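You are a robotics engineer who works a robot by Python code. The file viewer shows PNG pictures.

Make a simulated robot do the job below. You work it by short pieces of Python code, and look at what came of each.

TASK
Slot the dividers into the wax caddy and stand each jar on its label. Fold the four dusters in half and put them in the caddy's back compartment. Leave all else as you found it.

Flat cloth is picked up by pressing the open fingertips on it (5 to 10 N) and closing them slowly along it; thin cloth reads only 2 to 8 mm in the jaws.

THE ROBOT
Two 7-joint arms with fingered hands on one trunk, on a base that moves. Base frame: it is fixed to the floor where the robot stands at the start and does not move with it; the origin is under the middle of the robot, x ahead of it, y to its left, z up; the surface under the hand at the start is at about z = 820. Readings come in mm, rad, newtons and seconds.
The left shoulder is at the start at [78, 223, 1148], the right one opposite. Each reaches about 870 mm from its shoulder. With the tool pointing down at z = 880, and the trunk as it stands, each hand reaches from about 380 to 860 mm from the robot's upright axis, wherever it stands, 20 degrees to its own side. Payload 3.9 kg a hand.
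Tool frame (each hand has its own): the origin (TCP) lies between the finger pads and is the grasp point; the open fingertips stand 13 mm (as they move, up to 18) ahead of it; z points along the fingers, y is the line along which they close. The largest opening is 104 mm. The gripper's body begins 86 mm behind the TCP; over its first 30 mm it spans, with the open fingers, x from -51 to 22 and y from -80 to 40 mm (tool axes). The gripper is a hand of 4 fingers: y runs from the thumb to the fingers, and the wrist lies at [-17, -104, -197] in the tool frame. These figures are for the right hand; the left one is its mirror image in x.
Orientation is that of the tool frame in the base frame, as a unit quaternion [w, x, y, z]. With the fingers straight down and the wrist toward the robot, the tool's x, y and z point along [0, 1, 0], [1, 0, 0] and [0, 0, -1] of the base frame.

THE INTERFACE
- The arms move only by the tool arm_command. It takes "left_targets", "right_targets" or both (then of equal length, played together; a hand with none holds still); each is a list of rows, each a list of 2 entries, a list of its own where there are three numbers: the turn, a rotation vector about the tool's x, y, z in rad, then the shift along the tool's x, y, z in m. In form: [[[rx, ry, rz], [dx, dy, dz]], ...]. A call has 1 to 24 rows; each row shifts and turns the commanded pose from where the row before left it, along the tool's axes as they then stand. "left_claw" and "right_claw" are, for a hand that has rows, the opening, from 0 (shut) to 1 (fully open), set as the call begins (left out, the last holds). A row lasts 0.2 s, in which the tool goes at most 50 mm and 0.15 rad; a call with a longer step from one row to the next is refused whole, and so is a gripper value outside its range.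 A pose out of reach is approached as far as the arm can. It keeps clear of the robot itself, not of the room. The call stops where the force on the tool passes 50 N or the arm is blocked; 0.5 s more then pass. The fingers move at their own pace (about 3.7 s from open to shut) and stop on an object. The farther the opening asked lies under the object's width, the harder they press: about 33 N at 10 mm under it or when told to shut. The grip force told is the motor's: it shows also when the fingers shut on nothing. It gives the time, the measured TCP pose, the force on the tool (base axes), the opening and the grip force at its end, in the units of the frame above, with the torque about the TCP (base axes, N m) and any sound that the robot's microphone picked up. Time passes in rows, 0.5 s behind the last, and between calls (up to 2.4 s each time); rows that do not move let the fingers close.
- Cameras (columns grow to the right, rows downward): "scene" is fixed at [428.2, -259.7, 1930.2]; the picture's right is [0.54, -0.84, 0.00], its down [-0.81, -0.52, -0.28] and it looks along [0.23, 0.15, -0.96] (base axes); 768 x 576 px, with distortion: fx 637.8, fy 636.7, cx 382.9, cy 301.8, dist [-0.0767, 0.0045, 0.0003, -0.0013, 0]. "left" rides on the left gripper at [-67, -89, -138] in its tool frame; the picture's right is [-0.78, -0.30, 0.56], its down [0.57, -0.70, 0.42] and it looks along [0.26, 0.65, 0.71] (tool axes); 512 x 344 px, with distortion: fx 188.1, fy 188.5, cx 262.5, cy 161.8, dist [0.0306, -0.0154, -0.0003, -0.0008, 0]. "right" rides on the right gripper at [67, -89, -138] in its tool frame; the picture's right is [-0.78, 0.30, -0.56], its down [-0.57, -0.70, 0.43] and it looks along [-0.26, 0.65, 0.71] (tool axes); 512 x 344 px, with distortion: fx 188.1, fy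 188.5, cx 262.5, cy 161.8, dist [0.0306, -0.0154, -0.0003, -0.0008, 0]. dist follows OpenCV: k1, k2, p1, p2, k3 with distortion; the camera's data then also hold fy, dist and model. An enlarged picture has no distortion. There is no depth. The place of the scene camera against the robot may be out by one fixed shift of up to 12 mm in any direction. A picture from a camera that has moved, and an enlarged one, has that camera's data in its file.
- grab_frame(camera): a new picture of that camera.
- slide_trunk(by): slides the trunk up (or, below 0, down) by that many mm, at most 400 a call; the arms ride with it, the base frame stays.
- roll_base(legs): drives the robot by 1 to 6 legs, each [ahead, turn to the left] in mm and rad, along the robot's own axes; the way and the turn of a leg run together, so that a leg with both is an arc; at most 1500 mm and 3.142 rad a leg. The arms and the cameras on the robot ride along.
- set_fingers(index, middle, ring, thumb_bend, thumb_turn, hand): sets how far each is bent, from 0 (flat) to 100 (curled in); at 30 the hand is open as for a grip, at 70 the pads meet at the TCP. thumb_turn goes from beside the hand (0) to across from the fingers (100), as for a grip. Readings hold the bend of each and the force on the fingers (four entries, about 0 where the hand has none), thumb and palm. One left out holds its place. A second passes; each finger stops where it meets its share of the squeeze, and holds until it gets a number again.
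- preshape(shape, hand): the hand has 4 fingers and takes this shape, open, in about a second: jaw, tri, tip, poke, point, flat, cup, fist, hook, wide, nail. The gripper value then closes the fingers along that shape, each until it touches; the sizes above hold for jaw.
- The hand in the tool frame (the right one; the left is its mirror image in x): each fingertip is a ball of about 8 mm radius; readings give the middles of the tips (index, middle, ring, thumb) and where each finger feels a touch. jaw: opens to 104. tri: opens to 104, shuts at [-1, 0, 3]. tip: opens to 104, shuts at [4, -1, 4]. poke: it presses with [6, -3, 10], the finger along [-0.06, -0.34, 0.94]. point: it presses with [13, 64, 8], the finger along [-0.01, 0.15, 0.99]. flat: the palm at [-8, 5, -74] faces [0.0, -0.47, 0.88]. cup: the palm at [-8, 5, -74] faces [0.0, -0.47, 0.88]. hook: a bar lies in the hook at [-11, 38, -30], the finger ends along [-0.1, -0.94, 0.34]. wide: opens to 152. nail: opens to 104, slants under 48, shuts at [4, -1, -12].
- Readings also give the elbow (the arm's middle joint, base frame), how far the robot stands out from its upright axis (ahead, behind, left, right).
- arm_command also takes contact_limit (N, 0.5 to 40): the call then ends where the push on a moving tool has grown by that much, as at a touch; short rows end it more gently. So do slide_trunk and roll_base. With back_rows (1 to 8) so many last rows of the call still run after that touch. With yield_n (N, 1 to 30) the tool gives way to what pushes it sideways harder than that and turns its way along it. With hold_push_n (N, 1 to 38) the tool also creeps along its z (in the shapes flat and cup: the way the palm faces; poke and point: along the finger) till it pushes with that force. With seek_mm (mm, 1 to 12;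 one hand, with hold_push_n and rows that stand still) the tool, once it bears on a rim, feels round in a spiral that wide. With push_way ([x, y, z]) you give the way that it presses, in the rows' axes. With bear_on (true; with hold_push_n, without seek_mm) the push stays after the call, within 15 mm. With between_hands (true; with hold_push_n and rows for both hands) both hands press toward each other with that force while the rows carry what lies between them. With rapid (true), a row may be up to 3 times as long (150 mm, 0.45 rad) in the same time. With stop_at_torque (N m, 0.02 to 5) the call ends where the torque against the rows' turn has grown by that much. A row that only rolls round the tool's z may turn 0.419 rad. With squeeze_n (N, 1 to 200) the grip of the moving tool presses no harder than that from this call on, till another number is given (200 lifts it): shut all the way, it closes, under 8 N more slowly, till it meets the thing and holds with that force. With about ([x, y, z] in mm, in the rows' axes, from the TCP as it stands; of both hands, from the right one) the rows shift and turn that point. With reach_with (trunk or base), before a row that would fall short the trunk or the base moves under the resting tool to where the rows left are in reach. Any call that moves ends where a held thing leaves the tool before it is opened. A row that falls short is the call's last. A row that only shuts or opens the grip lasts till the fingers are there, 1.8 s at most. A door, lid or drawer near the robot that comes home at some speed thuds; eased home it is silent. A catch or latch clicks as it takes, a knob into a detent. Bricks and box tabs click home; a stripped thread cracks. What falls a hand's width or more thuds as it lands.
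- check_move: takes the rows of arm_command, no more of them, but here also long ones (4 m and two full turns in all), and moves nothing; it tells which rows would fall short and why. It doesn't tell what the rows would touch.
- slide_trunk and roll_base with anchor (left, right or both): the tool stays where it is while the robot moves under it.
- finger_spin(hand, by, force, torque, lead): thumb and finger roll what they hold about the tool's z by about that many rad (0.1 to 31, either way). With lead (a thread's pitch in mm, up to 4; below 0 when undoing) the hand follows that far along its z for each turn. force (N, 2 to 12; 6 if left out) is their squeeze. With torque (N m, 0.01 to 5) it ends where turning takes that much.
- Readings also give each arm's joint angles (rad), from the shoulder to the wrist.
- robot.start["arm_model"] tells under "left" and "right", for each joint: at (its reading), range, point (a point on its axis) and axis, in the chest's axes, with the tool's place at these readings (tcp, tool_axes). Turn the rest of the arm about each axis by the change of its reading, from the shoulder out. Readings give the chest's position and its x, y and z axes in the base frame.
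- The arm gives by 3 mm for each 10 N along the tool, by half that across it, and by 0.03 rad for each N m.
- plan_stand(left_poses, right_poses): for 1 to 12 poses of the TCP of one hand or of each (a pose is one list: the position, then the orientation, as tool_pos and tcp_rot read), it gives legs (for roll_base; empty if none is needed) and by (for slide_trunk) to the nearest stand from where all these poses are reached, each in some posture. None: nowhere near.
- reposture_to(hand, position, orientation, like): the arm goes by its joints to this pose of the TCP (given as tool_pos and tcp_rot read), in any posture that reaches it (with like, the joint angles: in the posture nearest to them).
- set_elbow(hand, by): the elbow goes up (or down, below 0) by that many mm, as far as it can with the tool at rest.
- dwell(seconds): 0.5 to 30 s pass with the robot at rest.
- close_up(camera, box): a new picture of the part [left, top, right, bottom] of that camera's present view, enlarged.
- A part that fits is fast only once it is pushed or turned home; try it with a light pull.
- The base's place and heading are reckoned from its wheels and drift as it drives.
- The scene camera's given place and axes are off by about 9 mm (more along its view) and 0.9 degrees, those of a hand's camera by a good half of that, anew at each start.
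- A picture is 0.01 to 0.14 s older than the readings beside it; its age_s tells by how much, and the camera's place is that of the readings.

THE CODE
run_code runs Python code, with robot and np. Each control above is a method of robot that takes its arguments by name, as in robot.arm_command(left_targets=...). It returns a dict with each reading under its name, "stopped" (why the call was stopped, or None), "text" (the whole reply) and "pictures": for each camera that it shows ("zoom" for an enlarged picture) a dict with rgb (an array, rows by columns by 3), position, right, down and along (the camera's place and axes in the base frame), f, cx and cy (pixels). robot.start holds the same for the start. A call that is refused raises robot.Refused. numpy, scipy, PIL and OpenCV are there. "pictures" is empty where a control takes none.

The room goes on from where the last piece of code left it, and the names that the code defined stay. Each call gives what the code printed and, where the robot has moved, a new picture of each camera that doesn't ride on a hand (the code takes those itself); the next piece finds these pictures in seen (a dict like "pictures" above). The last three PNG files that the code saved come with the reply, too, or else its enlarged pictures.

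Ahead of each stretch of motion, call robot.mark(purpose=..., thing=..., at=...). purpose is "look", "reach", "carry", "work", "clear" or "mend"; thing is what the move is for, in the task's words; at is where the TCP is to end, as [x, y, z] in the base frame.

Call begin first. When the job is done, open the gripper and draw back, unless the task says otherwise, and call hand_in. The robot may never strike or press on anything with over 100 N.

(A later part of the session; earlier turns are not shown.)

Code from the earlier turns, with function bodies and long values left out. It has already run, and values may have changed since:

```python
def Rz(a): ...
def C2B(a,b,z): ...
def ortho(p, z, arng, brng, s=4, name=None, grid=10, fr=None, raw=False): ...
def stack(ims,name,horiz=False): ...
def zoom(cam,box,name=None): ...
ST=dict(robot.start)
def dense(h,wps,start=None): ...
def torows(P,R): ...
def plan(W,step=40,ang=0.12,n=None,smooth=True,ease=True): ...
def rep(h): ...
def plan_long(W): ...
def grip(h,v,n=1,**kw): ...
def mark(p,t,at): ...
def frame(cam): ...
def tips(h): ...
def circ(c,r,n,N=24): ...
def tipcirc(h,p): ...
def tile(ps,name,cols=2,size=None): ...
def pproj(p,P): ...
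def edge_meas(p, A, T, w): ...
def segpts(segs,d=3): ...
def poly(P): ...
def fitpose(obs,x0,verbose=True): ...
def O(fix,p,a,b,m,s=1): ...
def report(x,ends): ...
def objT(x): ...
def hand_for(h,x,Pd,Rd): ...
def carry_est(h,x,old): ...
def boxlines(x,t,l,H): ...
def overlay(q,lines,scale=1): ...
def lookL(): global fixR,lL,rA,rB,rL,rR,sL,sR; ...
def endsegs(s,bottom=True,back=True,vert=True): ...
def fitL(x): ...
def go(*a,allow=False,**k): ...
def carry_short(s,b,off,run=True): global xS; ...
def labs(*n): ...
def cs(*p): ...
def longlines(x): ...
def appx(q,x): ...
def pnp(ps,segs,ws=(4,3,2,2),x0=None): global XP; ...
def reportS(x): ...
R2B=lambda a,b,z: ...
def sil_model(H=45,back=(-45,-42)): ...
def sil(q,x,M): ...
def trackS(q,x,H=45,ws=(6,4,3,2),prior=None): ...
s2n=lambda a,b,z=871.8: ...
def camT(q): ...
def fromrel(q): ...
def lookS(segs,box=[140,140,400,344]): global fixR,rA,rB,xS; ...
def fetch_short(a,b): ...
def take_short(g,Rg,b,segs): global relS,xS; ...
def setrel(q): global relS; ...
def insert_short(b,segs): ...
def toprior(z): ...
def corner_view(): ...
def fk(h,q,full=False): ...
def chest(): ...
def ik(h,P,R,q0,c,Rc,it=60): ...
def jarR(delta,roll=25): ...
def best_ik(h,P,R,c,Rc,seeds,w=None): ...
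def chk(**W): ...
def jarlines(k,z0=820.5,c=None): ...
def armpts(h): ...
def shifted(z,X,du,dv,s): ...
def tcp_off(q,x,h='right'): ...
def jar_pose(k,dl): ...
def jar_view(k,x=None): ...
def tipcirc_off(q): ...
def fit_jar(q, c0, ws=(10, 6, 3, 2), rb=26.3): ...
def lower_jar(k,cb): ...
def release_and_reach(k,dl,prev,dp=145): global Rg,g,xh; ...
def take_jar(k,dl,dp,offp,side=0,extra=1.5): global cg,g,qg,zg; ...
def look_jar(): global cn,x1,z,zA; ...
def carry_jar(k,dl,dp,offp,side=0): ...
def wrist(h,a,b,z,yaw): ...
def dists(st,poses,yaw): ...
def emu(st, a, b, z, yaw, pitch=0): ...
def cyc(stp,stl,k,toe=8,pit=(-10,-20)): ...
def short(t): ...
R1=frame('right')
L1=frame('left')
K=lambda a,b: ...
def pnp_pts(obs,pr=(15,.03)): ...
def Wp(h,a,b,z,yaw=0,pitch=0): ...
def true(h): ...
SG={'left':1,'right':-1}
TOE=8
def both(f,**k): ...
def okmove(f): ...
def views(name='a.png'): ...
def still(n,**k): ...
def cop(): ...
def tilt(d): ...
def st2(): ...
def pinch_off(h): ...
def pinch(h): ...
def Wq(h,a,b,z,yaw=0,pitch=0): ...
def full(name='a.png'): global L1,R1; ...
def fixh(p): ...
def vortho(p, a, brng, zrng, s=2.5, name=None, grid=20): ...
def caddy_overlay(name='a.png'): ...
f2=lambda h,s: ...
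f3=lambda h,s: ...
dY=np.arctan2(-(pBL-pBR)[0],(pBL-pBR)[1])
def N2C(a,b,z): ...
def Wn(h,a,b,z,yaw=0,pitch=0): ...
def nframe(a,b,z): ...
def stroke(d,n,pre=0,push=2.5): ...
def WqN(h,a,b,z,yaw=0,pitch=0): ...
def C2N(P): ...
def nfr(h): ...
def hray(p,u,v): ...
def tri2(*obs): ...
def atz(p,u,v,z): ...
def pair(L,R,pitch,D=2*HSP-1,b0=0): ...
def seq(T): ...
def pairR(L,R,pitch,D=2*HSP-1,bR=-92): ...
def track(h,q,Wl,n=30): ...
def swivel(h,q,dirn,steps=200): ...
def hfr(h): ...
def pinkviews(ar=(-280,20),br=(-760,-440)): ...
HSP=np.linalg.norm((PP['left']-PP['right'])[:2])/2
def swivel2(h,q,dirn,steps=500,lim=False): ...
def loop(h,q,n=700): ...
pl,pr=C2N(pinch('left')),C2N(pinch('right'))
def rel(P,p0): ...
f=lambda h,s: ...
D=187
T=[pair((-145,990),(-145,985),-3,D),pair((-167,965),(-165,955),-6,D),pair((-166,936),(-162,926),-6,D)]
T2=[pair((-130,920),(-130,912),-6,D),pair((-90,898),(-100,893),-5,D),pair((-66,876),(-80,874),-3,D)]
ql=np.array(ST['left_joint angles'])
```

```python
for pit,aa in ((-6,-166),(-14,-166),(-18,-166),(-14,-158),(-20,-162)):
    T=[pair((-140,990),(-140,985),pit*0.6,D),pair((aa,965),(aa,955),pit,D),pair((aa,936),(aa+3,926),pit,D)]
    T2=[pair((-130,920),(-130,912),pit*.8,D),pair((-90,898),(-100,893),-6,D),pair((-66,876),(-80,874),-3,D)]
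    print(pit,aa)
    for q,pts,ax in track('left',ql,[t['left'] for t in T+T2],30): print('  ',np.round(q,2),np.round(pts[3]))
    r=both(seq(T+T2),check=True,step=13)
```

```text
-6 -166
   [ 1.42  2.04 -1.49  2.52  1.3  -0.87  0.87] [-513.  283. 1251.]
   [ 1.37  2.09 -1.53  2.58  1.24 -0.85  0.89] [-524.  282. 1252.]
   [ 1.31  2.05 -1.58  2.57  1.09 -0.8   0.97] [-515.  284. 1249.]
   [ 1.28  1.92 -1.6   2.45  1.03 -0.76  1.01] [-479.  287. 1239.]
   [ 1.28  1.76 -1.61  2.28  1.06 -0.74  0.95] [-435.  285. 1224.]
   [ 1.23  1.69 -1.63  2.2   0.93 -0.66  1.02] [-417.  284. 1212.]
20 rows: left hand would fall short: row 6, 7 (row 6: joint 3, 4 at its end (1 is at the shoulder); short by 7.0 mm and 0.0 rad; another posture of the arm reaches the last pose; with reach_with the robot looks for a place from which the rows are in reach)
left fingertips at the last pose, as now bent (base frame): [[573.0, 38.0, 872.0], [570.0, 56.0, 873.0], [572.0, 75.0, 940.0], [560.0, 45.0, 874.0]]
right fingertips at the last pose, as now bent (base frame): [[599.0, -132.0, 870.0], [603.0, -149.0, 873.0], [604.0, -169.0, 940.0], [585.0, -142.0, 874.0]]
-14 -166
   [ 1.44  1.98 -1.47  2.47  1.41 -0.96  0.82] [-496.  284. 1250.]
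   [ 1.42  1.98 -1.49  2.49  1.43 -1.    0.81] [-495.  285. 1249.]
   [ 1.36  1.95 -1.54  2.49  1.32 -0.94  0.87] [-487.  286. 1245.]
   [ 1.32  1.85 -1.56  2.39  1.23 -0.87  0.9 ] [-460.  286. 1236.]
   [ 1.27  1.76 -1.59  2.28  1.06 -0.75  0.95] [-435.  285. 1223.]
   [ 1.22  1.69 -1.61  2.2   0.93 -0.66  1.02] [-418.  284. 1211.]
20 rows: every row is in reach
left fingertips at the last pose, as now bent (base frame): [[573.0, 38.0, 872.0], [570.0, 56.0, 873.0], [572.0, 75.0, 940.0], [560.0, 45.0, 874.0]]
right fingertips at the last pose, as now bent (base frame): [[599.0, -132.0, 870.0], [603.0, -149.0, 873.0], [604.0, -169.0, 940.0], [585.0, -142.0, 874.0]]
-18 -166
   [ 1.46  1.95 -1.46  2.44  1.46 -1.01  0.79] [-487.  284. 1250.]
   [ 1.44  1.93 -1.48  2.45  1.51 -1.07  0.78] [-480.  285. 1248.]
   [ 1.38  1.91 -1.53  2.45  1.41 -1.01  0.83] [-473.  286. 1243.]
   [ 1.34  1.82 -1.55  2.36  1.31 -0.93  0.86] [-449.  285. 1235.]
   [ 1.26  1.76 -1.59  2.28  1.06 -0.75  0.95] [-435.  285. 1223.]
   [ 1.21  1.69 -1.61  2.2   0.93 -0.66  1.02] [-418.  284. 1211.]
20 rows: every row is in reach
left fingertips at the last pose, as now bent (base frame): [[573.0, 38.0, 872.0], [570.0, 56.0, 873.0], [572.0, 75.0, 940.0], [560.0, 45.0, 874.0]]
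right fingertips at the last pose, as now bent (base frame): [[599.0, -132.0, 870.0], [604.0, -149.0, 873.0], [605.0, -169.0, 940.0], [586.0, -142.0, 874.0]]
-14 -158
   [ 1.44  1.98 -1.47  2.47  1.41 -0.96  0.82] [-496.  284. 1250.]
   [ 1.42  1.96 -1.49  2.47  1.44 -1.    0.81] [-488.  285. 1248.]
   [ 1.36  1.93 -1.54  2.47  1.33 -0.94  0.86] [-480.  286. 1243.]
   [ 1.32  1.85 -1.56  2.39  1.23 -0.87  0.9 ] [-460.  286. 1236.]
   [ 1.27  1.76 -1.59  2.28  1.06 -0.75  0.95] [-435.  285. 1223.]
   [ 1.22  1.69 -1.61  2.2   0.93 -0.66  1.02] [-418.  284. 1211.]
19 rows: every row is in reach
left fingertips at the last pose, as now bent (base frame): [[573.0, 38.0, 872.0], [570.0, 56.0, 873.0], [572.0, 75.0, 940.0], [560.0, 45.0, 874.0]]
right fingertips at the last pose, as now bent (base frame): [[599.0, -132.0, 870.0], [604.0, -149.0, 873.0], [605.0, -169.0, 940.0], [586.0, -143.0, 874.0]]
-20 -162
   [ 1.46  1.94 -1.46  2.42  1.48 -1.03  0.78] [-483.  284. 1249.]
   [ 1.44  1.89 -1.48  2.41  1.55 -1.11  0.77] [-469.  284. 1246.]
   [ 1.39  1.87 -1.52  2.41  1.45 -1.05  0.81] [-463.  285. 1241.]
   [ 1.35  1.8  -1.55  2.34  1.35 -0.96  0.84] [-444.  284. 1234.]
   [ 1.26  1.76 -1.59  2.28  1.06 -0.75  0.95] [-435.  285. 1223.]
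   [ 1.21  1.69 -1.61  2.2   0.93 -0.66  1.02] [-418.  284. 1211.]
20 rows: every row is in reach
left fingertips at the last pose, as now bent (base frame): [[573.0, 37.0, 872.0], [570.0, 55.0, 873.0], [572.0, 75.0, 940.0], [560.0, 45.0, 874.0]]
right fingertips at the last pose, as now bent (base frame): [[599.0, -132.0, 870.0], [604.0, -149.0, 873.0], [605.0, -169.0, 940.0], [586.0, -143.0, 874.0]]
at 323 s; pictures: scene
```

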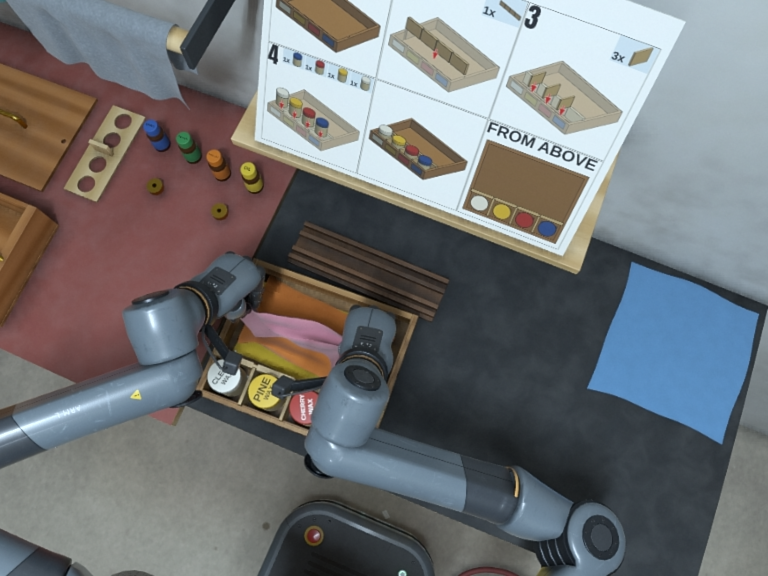

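```python
pit=-18;aa=-163
T=[pair((-138,990),(-138,985),-12,D),pair((aa,965),(aa,955),pit,D),pair((aa,936),(aa+3,926),pit,D)]
okmove(seq(T))
r=both(seq(T),step=13,ang=0.07)
full('a.png'); st2(); print(ST['right_joint angles'],ST['left_joint angles'])
z=zoom('scene',[170,230,470,480],'z1.png')
```

```text
4 rows: every row is in reach
left fingertips at the last pose, as now bent (base frame): [[477.0, 17.0, 930.0], [474.0, 34.0, 932.0], [492.0, 55.0, 996.0], [465.0, 24.0, 935.0]]
right fingertips at the last pose, as now bent (base frame): [[519.0, -150.0, 920.0], [525.0, -167.0, 923.0], [544.0, -180.0, 990.0], [508.0, -161.0, 928.0]]
left [479.1  23.7 932.5] [4.94, 17.91, 0.12] F [0.9, -0.3, 0.0] M [-0.04, 0.12, 0.0] gap 0.0 grip 25.4 elb [120.0, 159.9, 1242.1]
right [ 517.1 -158.   926.7] [21.37, 18.12, 0.03] F [-0.3, 0.4, -0.6] M [0.06, -0.04, 0.0] gap 0.0 grip 25.2 elb [496.8, -533.0, 1077.1]
["left joints allow a turn about the tool's z of: [3.665, -0.698]", "right joints allow a turn about the tool's z of: [0.873, -2.793]"]
left [-147.96   88.3   932.8 ] F [0.9, -0.3, 0.0] gap 0.0 grip 25.4 [0.0, 0.1, 0.0, 0.0, 0.0, 0.0] [[-6.8, -0.4, 3.1], [11.8, -2.9, 1.8], [31.1, -4.2, -65.0], [-0.1, -14.2, 2.3]] elb [-469.89  285.09 1242.1 ]
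right [-143.54  -95.85  924.7 ] F [-0.3, 0.4, -0.6] gap 0.0 grip 25.2 [0.0, 0.1, 0.0, 0.1, 0.1, 0.0] [[7.1, 5.4, 5.3], [-10.8, 4.7, 1.6], [-29.5, -3.6, -65.5], [0.2, -10.1, 2.4]] elb [-220.52 -463.17 1077.1 ]
None 325.3
[1.227, 0.419, -1.147, 1.937, 0.993, -1.7, 1.433] [1.365, 1.892, -1.517, 2.438, 1.405, -1.011, 0.833]
at 326 s; pictures: scene, a.png, z1.png
```

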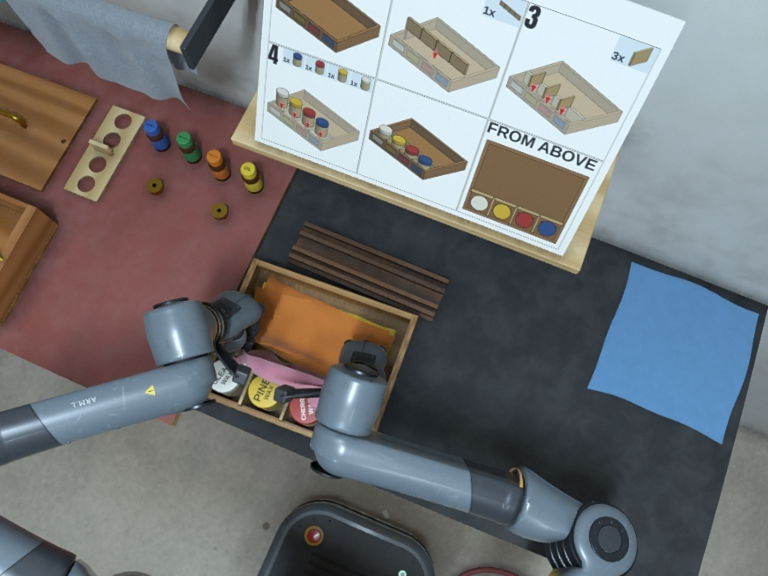

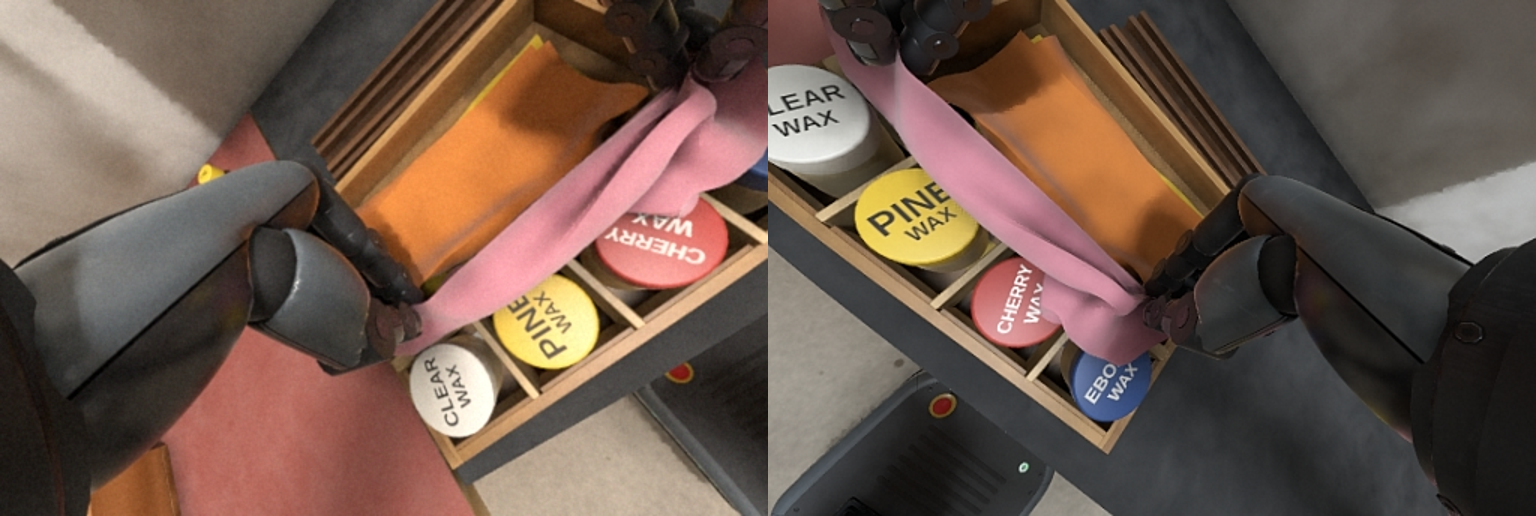

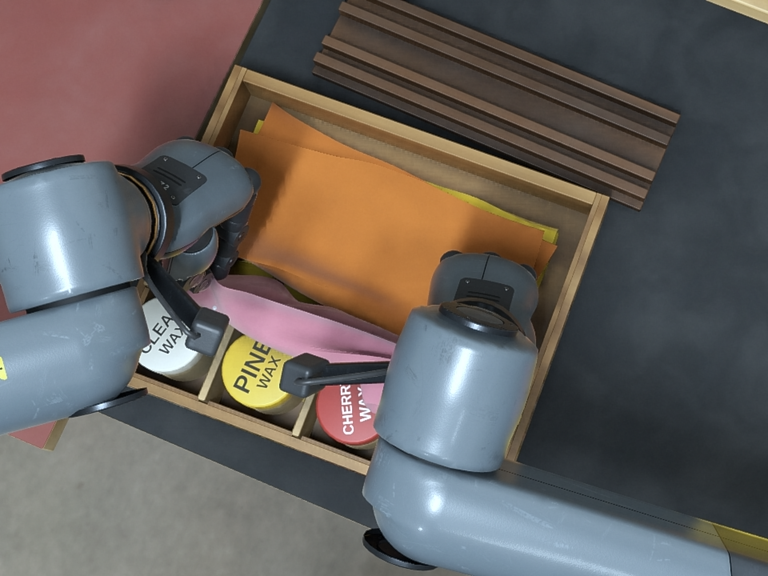

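```python
T2=[pair((-130,920),(-130,914),-14,D),pair((-90,898),(-98,896),-8,D),pair((-66,878),(-74,876),-3,D)]
okmove(seq(T2))
r=both(seq(T2),step=12,ang=0.07)
full('a.png'); st2()
z=zoom('scene',[200,230,440,410]); ortho(z,836,(-220,20),(-170,170),s=3.5,grid=20,fr=nframe,name='o2.png')
i1=ortho(L1,838,(-200,0),(-160,160),s=2.4,grid=20,fr=nfr('left'))
i2=ortho(R1,838,(-200,0),(-160,160),s=2.4,grid=20,fr=nfr('right'))
stack([i1,i2],'o1.png',True)
```

```text
4 rows: every row is in reach
left fingertips at the last pose, as now bent (base frame): [[572.0, 39.0, 875.0], [569.0, 57.0, 876.0], [570.0, 76.0, 943.0], [559.0, 45.0, 876.0]]
right fingertips at the last pose, as now bent (base frame): [[605.0, -131.0, 873.0], [610.0, -148.0, 876.0], [611.0, -168.0, 943.0], [592.0, -141.0, 876.0]]
left [572.3  45.9 877.4] [3.48, 3.17, -0.15] F [0.5, -0.5, -0.4] M [0.01, 0.04, 0.02] gap 0.0 grip 24.8 elb [171.8, 166.9, 1213.9]
right [ 602.8 -139.   877.3] [19.22, 3.02, 0.1] F [-0.8, 0.4, -0.3] M [0.02, -0.11, -0.01] gap 0.0 grip 24.8 elb [495.1, -536.0, 1066.0]
["left joints allow a turn about the tool's z of: [0.349, -0.873]", "right joints allow a turn about the tool's z of: [1.047, -2.443]"]
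left [-52.31  93.8  877.7 ] F [0.5, -0.5, -0.4] gap 0.0 grip 24.8 [0.0, 0.0, 0.0, 0.1, 0.0, 0.0] [[-6.8, -0.4, 3.1], [11.8, -2.9, 1.8], [31.1, -4.2, -65.0], [1.2, -14.0, 2.8]] elb [-417.67  282.9  1213.9 ]
right [-55.83 -92.19 875.3 ] F [-0.8, 0.4, -0.3] gap 0.0 grip 24.8 [0.1, 0.0, 0.1, 0.1, 0.0, 0.1] [[7.1, 5.4, 5.3], [-10.8, 4.7, 1.6], [-29.5, -3.6, -65.5], [0.2, -10.1, 2.4]] elb [-222.72 -465.83 1066.  ]
None 328.8
at 329 s; pictures: scene, a.png, o2.png, o1.png
```

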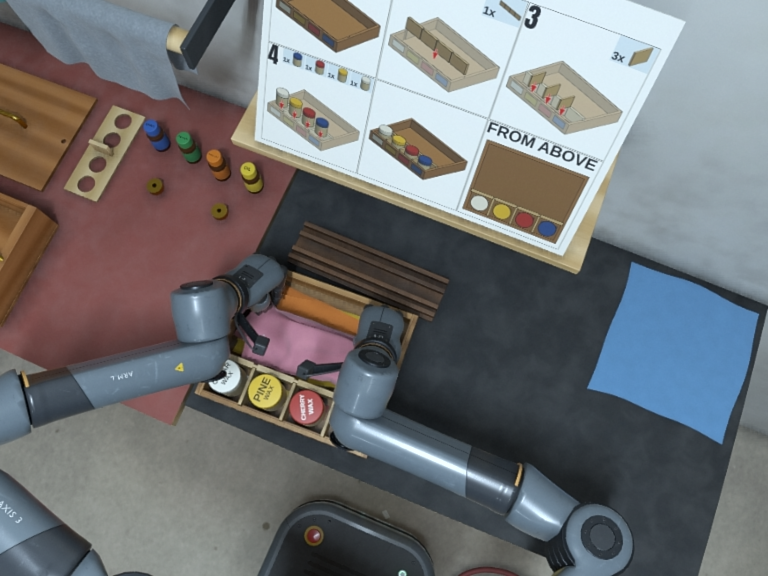

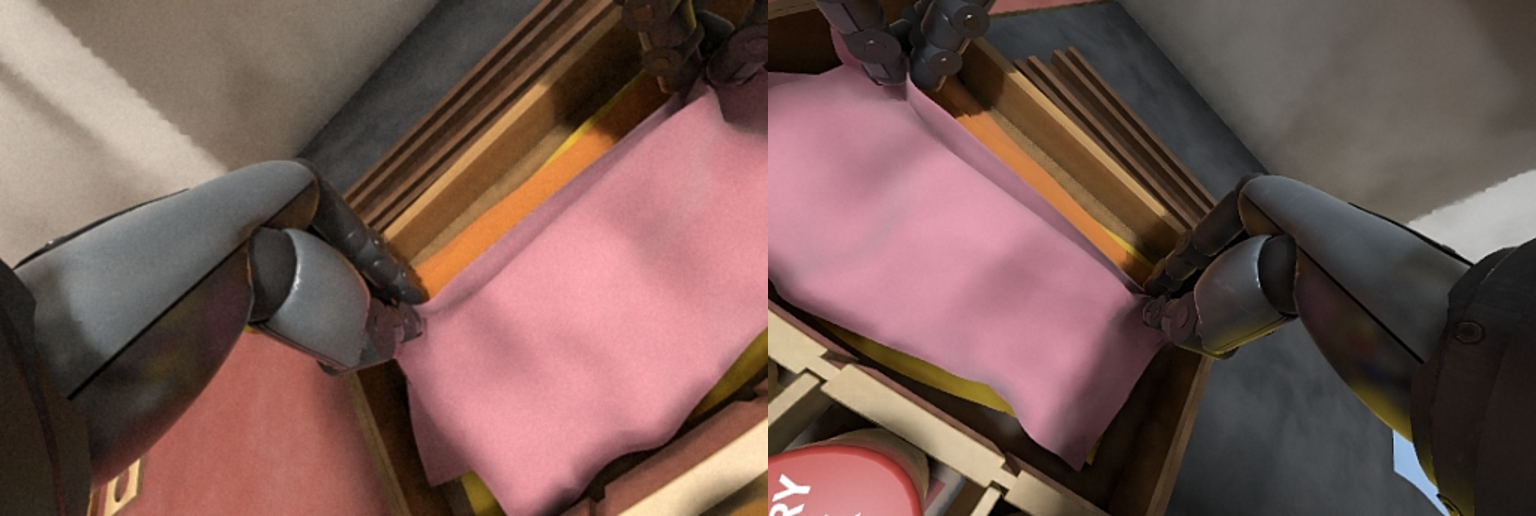

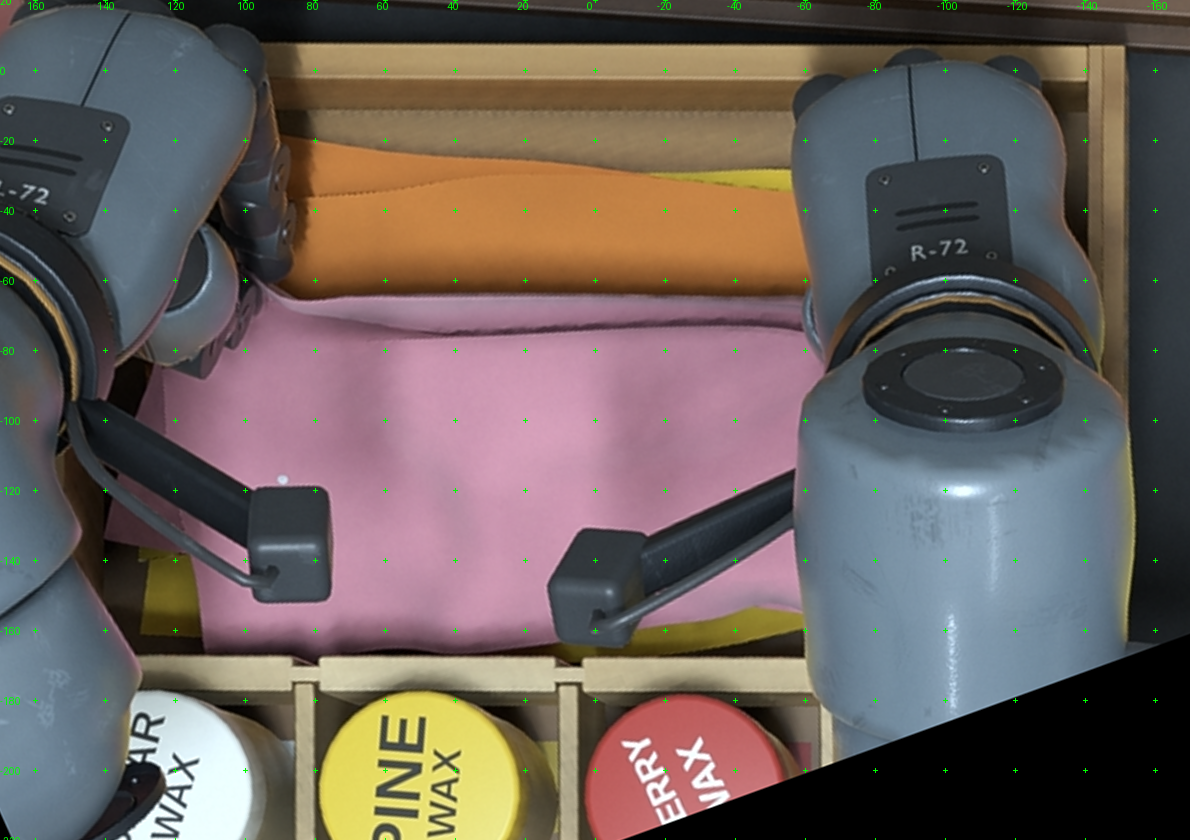

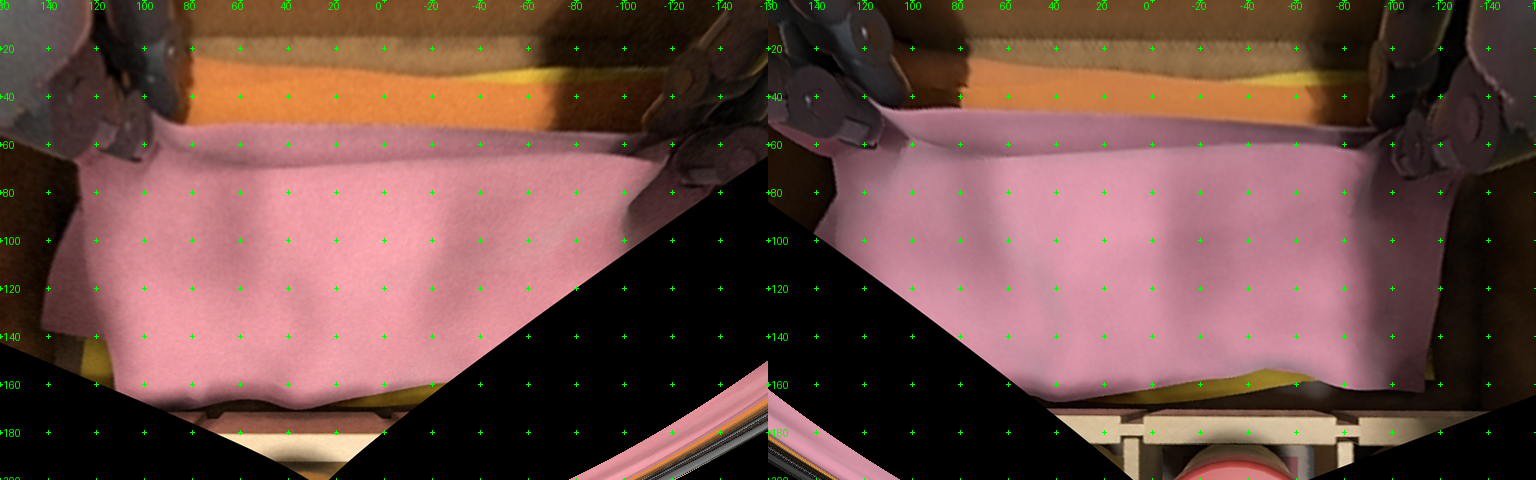

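```python
mark('mend','pink duster',C2B(*N2C(-82,-14,872)))
T=[pair((-95,915),(-98,915),-9,D,-2),pair((-135,952),(-135,948),-16,D,-10),pair((-165,946),(-163,940),-19,D,-15),pair((-166,919),(-162,918),-19,D,-15),
   pair((-135,912),(-132,910),-15,D,-14),pair((-102,894),(-100,894),-9,D,-14),pair((-85,872),(-78,872),-3,D,-14)]
for q,pts,ax in track('left',ST['left_joint angles'],[t['left'] for t in T],30): print('  ',np.round(q,2),np.round(pts[3]))
okmove(seq(T))
r=both(seq(T),step=13,ang=0.07)
full('a.png'); st2()
z=zoom('scene',[200,230,440,410]); ortho(z,836,(-220,20),(-170,170),s=3.5,grid=20,fr=nframe,name='o2.png')
i1=ortho(L1,838,(-200,0),(-160,160),s=2.4,grid=20,fr=nfr('left'))
i2=ortho(R1,838,(-200,0),(-160,160),s=2.4,grid=20,fr=nfr('right'))
stack([i1,i2],'o1.png',True)
```

```text
[ 1.36  1.76 -1.61  2.29  1.19 -0.83  0.9 ] [-434.  283. 1230.]
   [ 1.46  1.83 -1.55  2.37  1.43 -1.03  0.83] [-450.  283. 1242.]
   [ 1.46  1.87 -1.56  2.44  1.45 -1.06  0.85] [-462.  284. 1243.]
   [ 1.41  1.84 -1.6   2.44  1.35 -1.01  0.9 ] [-455.  285. 1238.]
   [ 1.38  1.79 -1.61  2.38  1.27 -0.94  0.92] [-441.  284. 1233.]
   [ 1.32  1.73 -1.64  2.31  1.08 -0.82  1.01] [-426.  283. 1223.]
   [ 1.23  1.7  -1.66  2.27  0.81 -0.71  1.19] [-421.  285. 1212.]
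8 rows: every row is in reach
left fingertips at the last pose, as now bent (base frame): [[558.0, 22.0, 868.0], [554.0, 40.0, 869.0], [555.0, 59.0, 936.0], [544.0, 29.0, 870.0]]
right fingertips at the last pose, as now bent (base frame): [[603.0, -145.0, 869.0], [609.0, -162.0, 872.0], [611.0, -182.0, 939.0], [591.0, -157.0, 873.0]]
left [557.8  28.7 871.6] [5.67, 3.09, -0.17] F [0.3, -0.6, -0.2] M [0.02, 0.02, 0.03] gap 0.0 grip 25.0 elb [168.3, 167.0, 1214.1]
right [ 600.2 -153.8  874.4] [21.44, 2.99, -0.09] F [-0.7, 0.5, -0.3] M [0.03, -0.09, -0.02] gap 0.0 grip 24.3 elb [491.9, -552.9, 1058.9]
["left joints allow a turn about the tool's z of: [0.349, -0.873]", "right joints allow a turn about the tool's z of: [1.047, -2.618]"]
left [-69.61  79.41 871.9 ] F [0.3, -0.6, -0.2] gap 0.0 grip 25.0 [0.0, 0.1, 0.0, 0.0, 0.1, 0.0] [[-6.8, -0.4, 3.1], [11.8, -2.9, 1.8], [31.1, -4.2, -65.0], [-0.2, -13.7, 1.6]] elb [-421.1   283.61 1214.1 ]
right [ -60.99 -106.3   872.4 ] F [-0.7, 0.5, -0.3] gap 0.0 grip 24.3 [0.0, 0.0, 0.0, 0.0, 0.1, 0.0] [[7.1, 5.4, 5.3], [-10.8, 4.7, 1.6], [-29.5, -3.6, -65.5], [0.2, -10.1, 2.4]] elb [-228.84 -481.9  1058.9 ]
None 333.9
at 334 s; pictures: scene, a.png, o2.png, o1.png
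```

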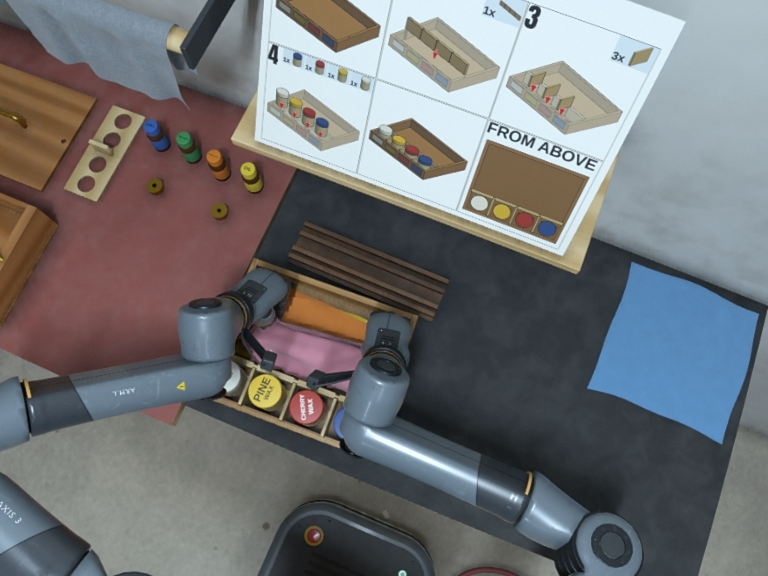

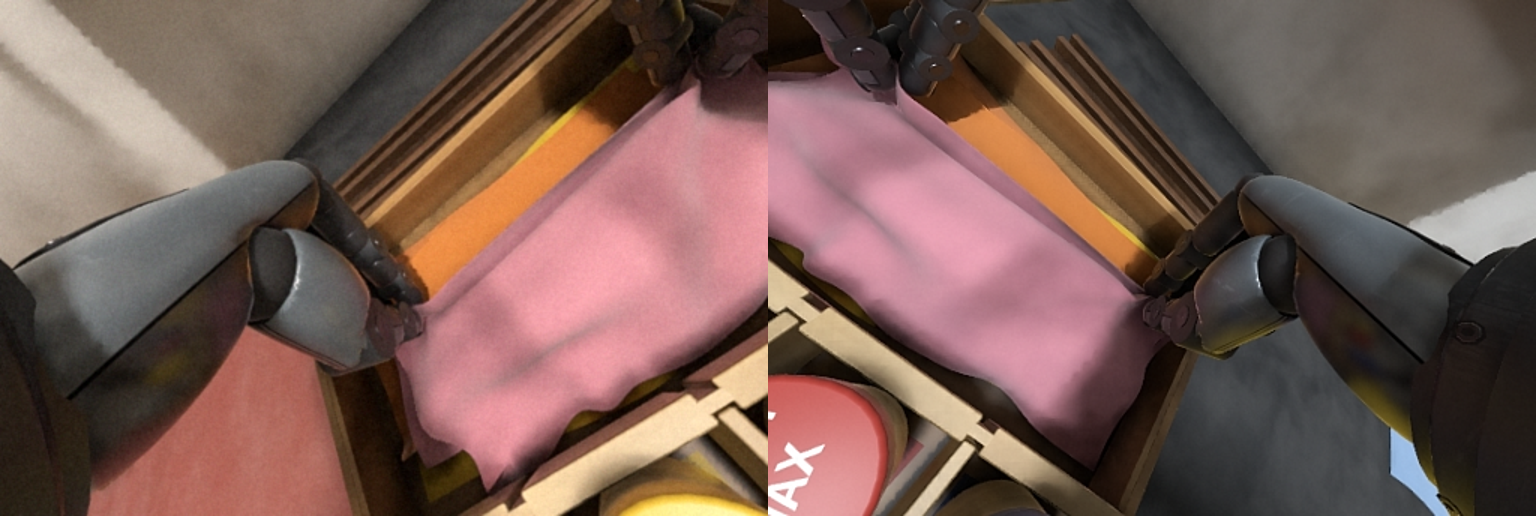

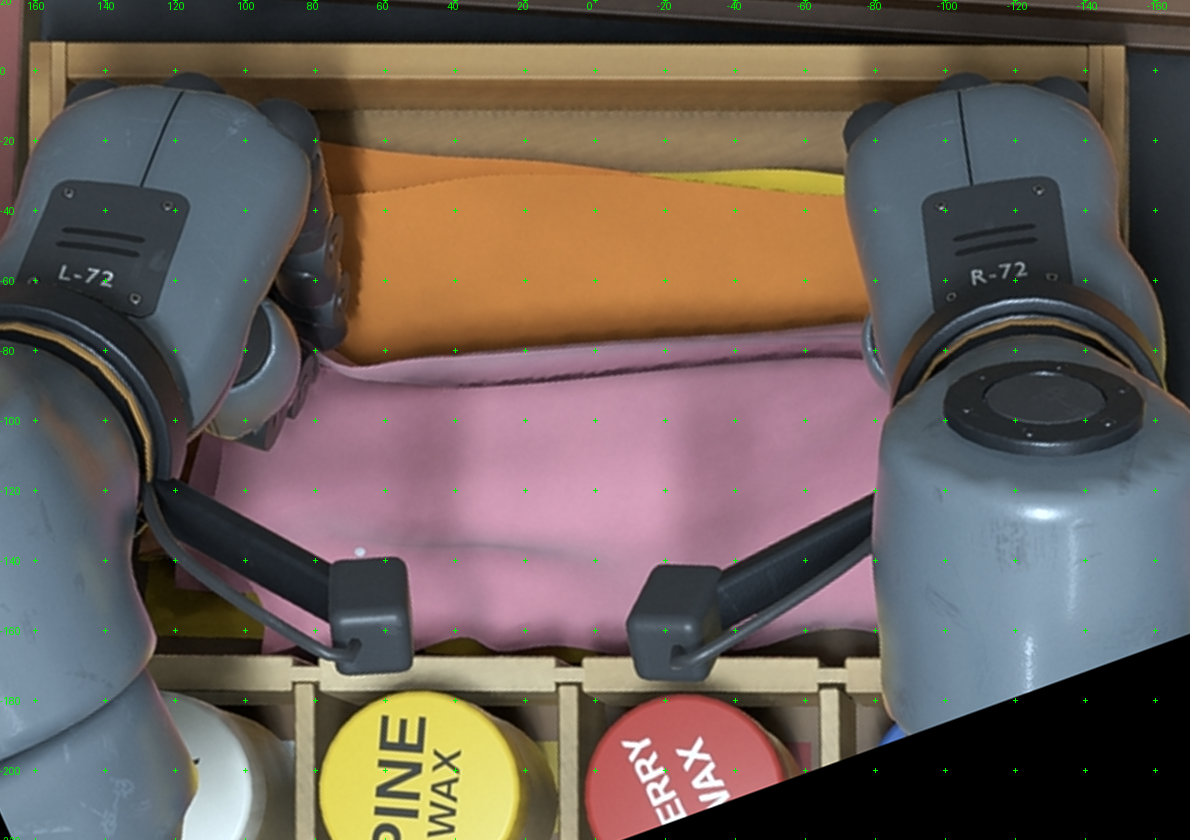

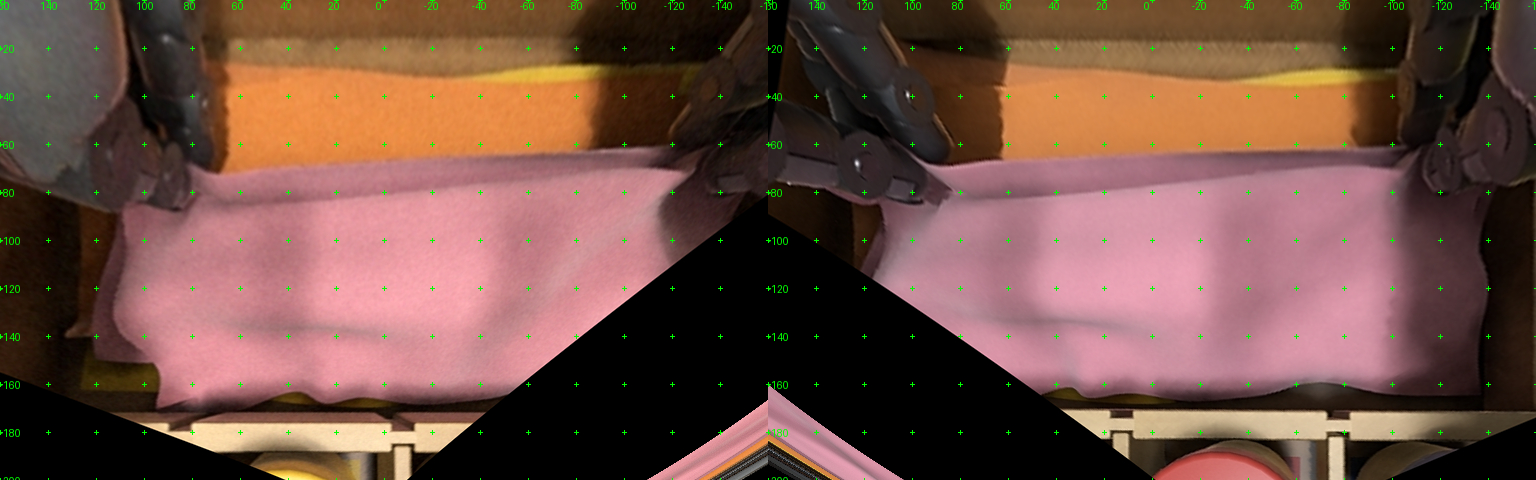

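```python
mark('clear','pink duster',C2B(*N2C(-85,-14,912)))
P0={h:C2N(true(h)) for h in SG}; print(P0)
r=still(3,left_claw=.17,right_claw=.17)
f=lambda h,s:[Wn(h,P0[h][0]+2,P0[h][1],885,-s*TOE,-2),Wn(h,-88,-5+s*90,912,-s*TOE,0)]
r=both(f,step=14)
def cadviews(zz=838):
    global z
    full('a.png'); st2()
    z=zoom('scene',[200,230,440,410]); ortho(z,836,(-220,20),(-170,170),s=3.5,grid=20,fr=nframe,name='o2.png')
    i1=ortho(L1,zz,(-200,0),(-160,160),s=2.4,grid=20,fr=nfr('left'))
    i2=ortho(R1,zz,(-200,0),(-160,160),s=2.4,grid=20,fr=nfr('right'))
    stack([i1,i2],'o1.png',True)
cadviews()
```

```text
{'left': array([-77.1,  78.8, 871.9]), 'right': array([ -76.3, -107.2,  872.4])}
left [-69.84  79.25 871.9 ] F [0.4, -0.2, -0.2] gap 17.7 grip 0.1 [0.1, 0.0, 0.0, 0.0, 0.0, 0.0] [[-7.8, 17.6, 3.3], [10.7, 16.2, 3.9], [30.1, -6.7, -54.1], [0.0, -17.8, 3.5]]
right [ -60.94 -106.61  872.6 ] F [-0.4, -0.2, -0.3] gap 19.2 grip 0.1 [0.1, 0.1, 0.0, 0.1, 0.0, 0.0] [[8.0, 17.1, 4.2], [-11.9, 16.7, 4.0], [-29.9, -7.1, -53.8], [-0.4, -18.3, 2.9]]
[] None 335.2
left [545.2  32.2 911.5] [4.46, -0.4, -0.1] F [0.6, 0.0, 0.2] M [0.01, 0.1, -0.01] gap 17.7 grip 0.1 elb [133.9, 163.9, 1230.1]
right [ 585.8 -144.5  914.6] [20.62, 0.07, 0.09] F [-0.5, -0.4, -0.5] M [0.08, -0.09, 0.0] gap 19.2 grip 0.1 elb [497.0, -545.9, 1073.9]
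["left joints allow a turn about the tool's z of: [0.349, -0.873]", "right joints allow a turn about the tool's z of: [1.047, -2.967]"]
left [-81.4   85.07 911.8 ] F [0.6, 0.0, 0.2] gap 17.7 grip 0.1 [0.0, 0.0, 0.0, 0.0, 0.0, 0.0] [[-7.8, 17.6, 3.3], [10.7, 16.2, 3.9], [30.1, -6.7, -54.1], [0.0, -17.8, 3.5]] elb [-455.51  286.59 1230.1 ]
right [-73.53 -94.62 912.6 ] F [-0.5, -0.4, -0.5] gap 19.2 grip 0.1 [0.1, 0.0, 0.1, 0.0, 0.0, 0.1] [[8.0, 17.1, 4.2], [-11.9, 16.7, 4.0], [-29.9, -7.1, -53.8], [-0.4, -18.3, 2.9]] elb [-222.59 -475.91 1073.9 ]
None 336.4
at 336 s; pictures: scene, a.png, o2.png, o1.png
```

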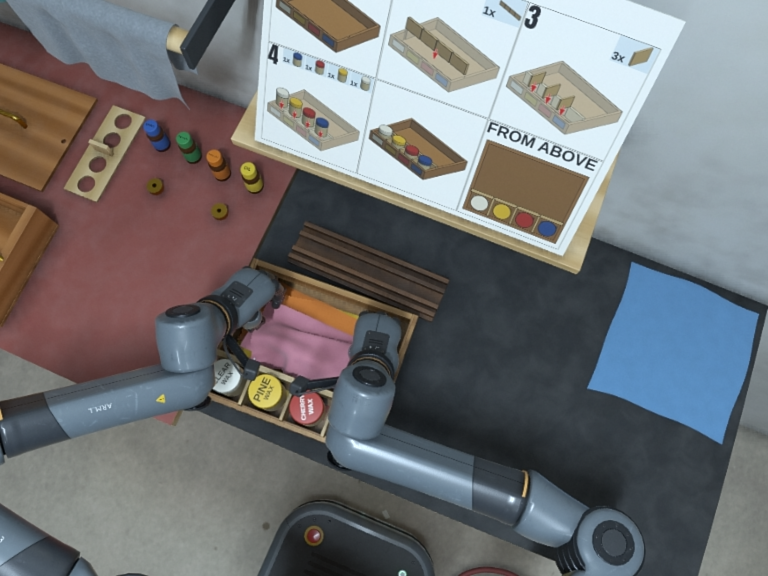

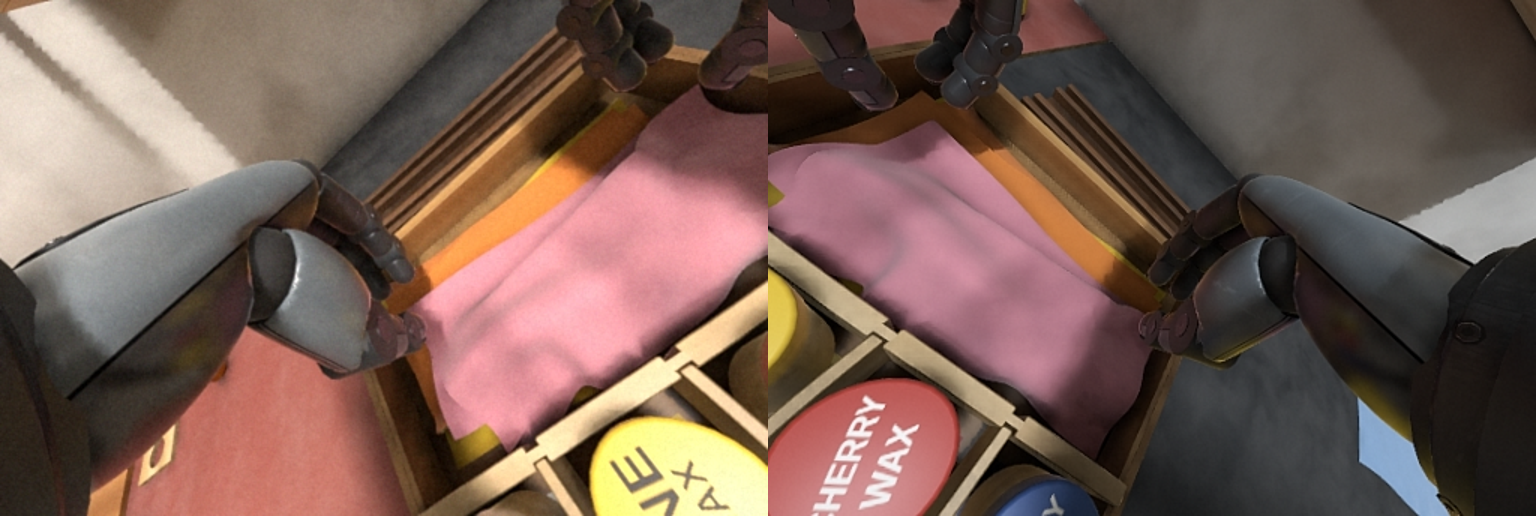

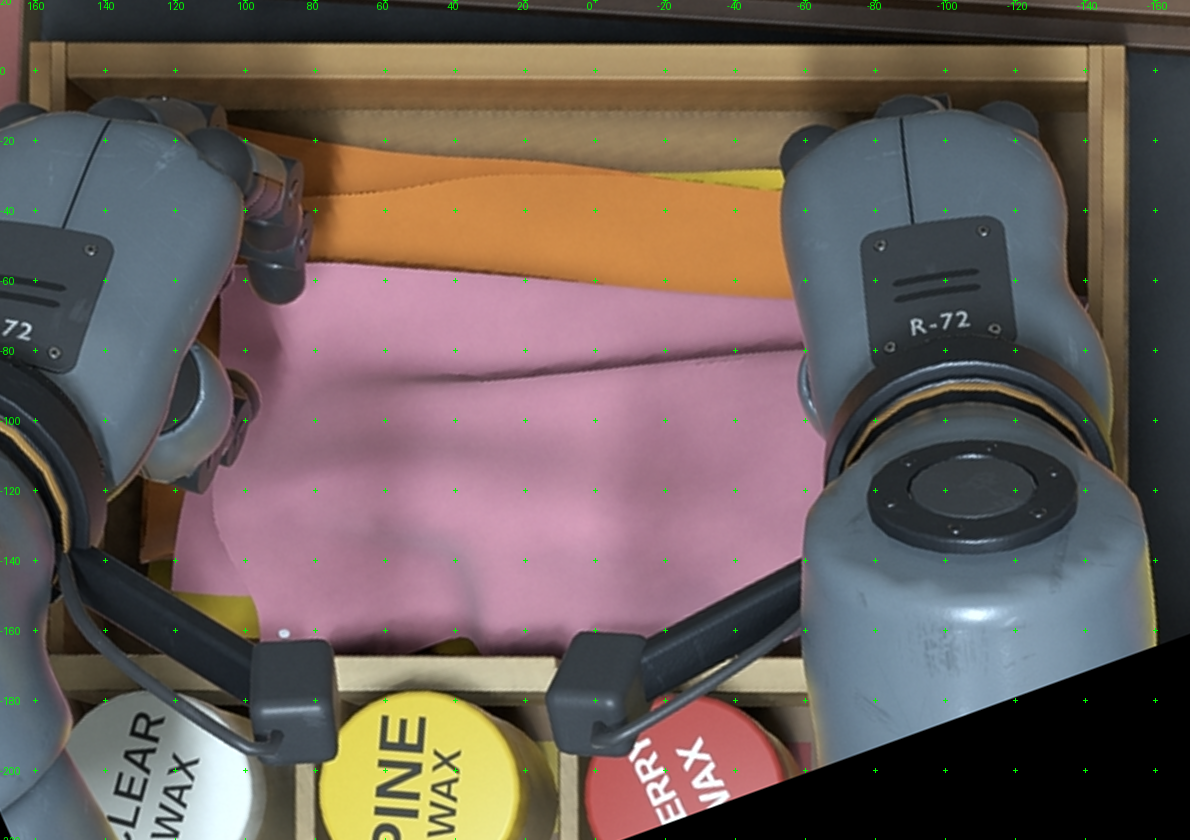

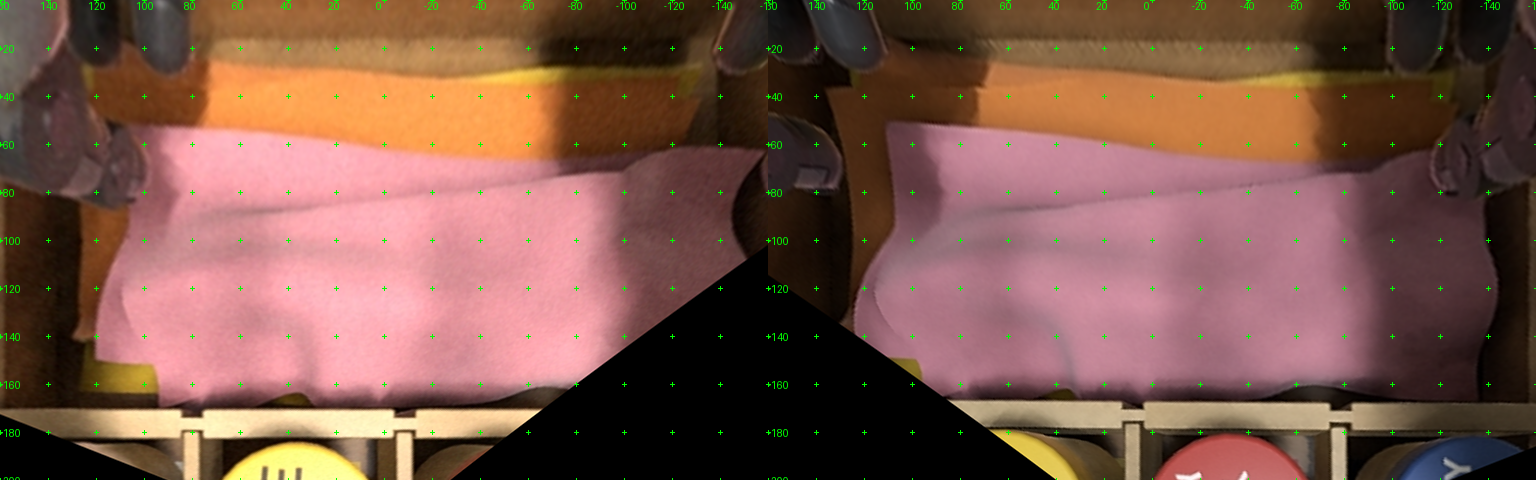

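```python
mark('work','pink duster',C2B(*N2C(-60,0,854)))
B0={'left':71,'right':-82};B1={'left':82,'right':-82}
f=lambda h,s:[Wn(h,-118,B0[h]+s*4,885,-s*TOE,-10),Wn(h,-123,B0[h],855,-s*TOE,-12)]
g=lambda h,s:[Wn(h,-60,B1[h],854.5,-s*TOE,-12)]
okmove(lambda h,s:f(h,s)+g(h,s))
r=both(f,step=14,ang=0.08)
r=both(g,step=8,contact_limit=3)
cadviews()
```

```text
5 rows: every row is in reach
left fingertips at the last pose, as now bent (base frame): [[591.0, 29.0, 846.0], [588.0, 48.0, 847.0], [576.0, 66.0, 908.0], [556.0, 35.0, 855.0]]
right fingertips at the last pose, as now bent (base frame): [[624.0, -112.0, 848.0], [630.0, -130.0, 848.0], [626.0, -152.0, 910.0], [595.0, -132.0, 857.0]]
left [515.4  12.  854.3] [4.6, 12.34, 0.33] F [0.6, 0.0, -0.2] M [-0.01, 0.07, -0.01] gap 17.7 grip 0.1 elb [168.1, 167.1, 1215.0]
right [ 550.1 -138.7  856.9] [20.65, 11.94, 0.11] F [-0.4, 0.1, 0.1] M [0.03, -0.08, 0.0] gap 19.2 grip 0.0 elb [488.1, -527.0, 1048.9]
["left joints allow a turn about the tool's z of: [3.665, -0.524]", "right joints allow a turn about the tool's z of: [0.524, -2.443]"]
STOPPED stopped in row 10 (right hand): the force on the tool changed by as much as was asked; the commanded pose now lies on the row's line, as far along as the tool got
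left [570.5  33.4 854.6] [4.38, 12.03, -0.19] F [-0.2, 0.2, 0.6] M [-0.04, 0.04, -0.02] gap 17.7 grip 0.1 elb [206.0, 161.9, 1208.0]
right [ 607.3 -126.5  856.6] [20.65, 11.78, 0.08] F [-1.1, -0.3, 0.2] M [0.06, -0.11, 0.02] gap 17.7 grip 0.1 elb [489.9, -509.9, 1061.0]
["left joints allow a turn about the tool's z of: [3.491, -0.524]", "right joints allow a turn about the tool's z of: [0.698, -1.92]", "stopped in row 10 (right hand): the force on the tool changed by as much as was asked; the commanded pose now lies on the row's line, as far along as the tool got"]
left [-56.28  81.81 854.9 ] F [-0.2, 0.2, 0.6] gap 17.7 grip 0.1 [0.0, 0.7, 0.0, 0.1, 0.0, 0.1] [[-7.8, 17.6, 3.3], [10.5, 16.3, 2.9], [30.1, -6.7, -54.1], [0.0, -17.8, 3.5]] elb [-384.88  271.97 1208.  ]
right [-49.21 -80.67 854.6 ] F [-1.1, -0.3, 0.2] gap 17.7 grip 0.1 [0.0, 0.7, 0.0, 0.0, 0.0, 0.0] [[8.5, 15.7, 4.5], [-11.6, 16.0, 3.4], [-29.9, -7.1, -53.8], [-0.4, -18.3, 2.9]] elb [-223.26 -439.22 1061.  ]
stopped in row 10 (right hand): the force on the tool changed by as much as was asked; the commanded pose now lies on the row's line, as far along as the tool got 341.4
at 341 s; pictures: scene, a.png, o2.png, o1.png
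```

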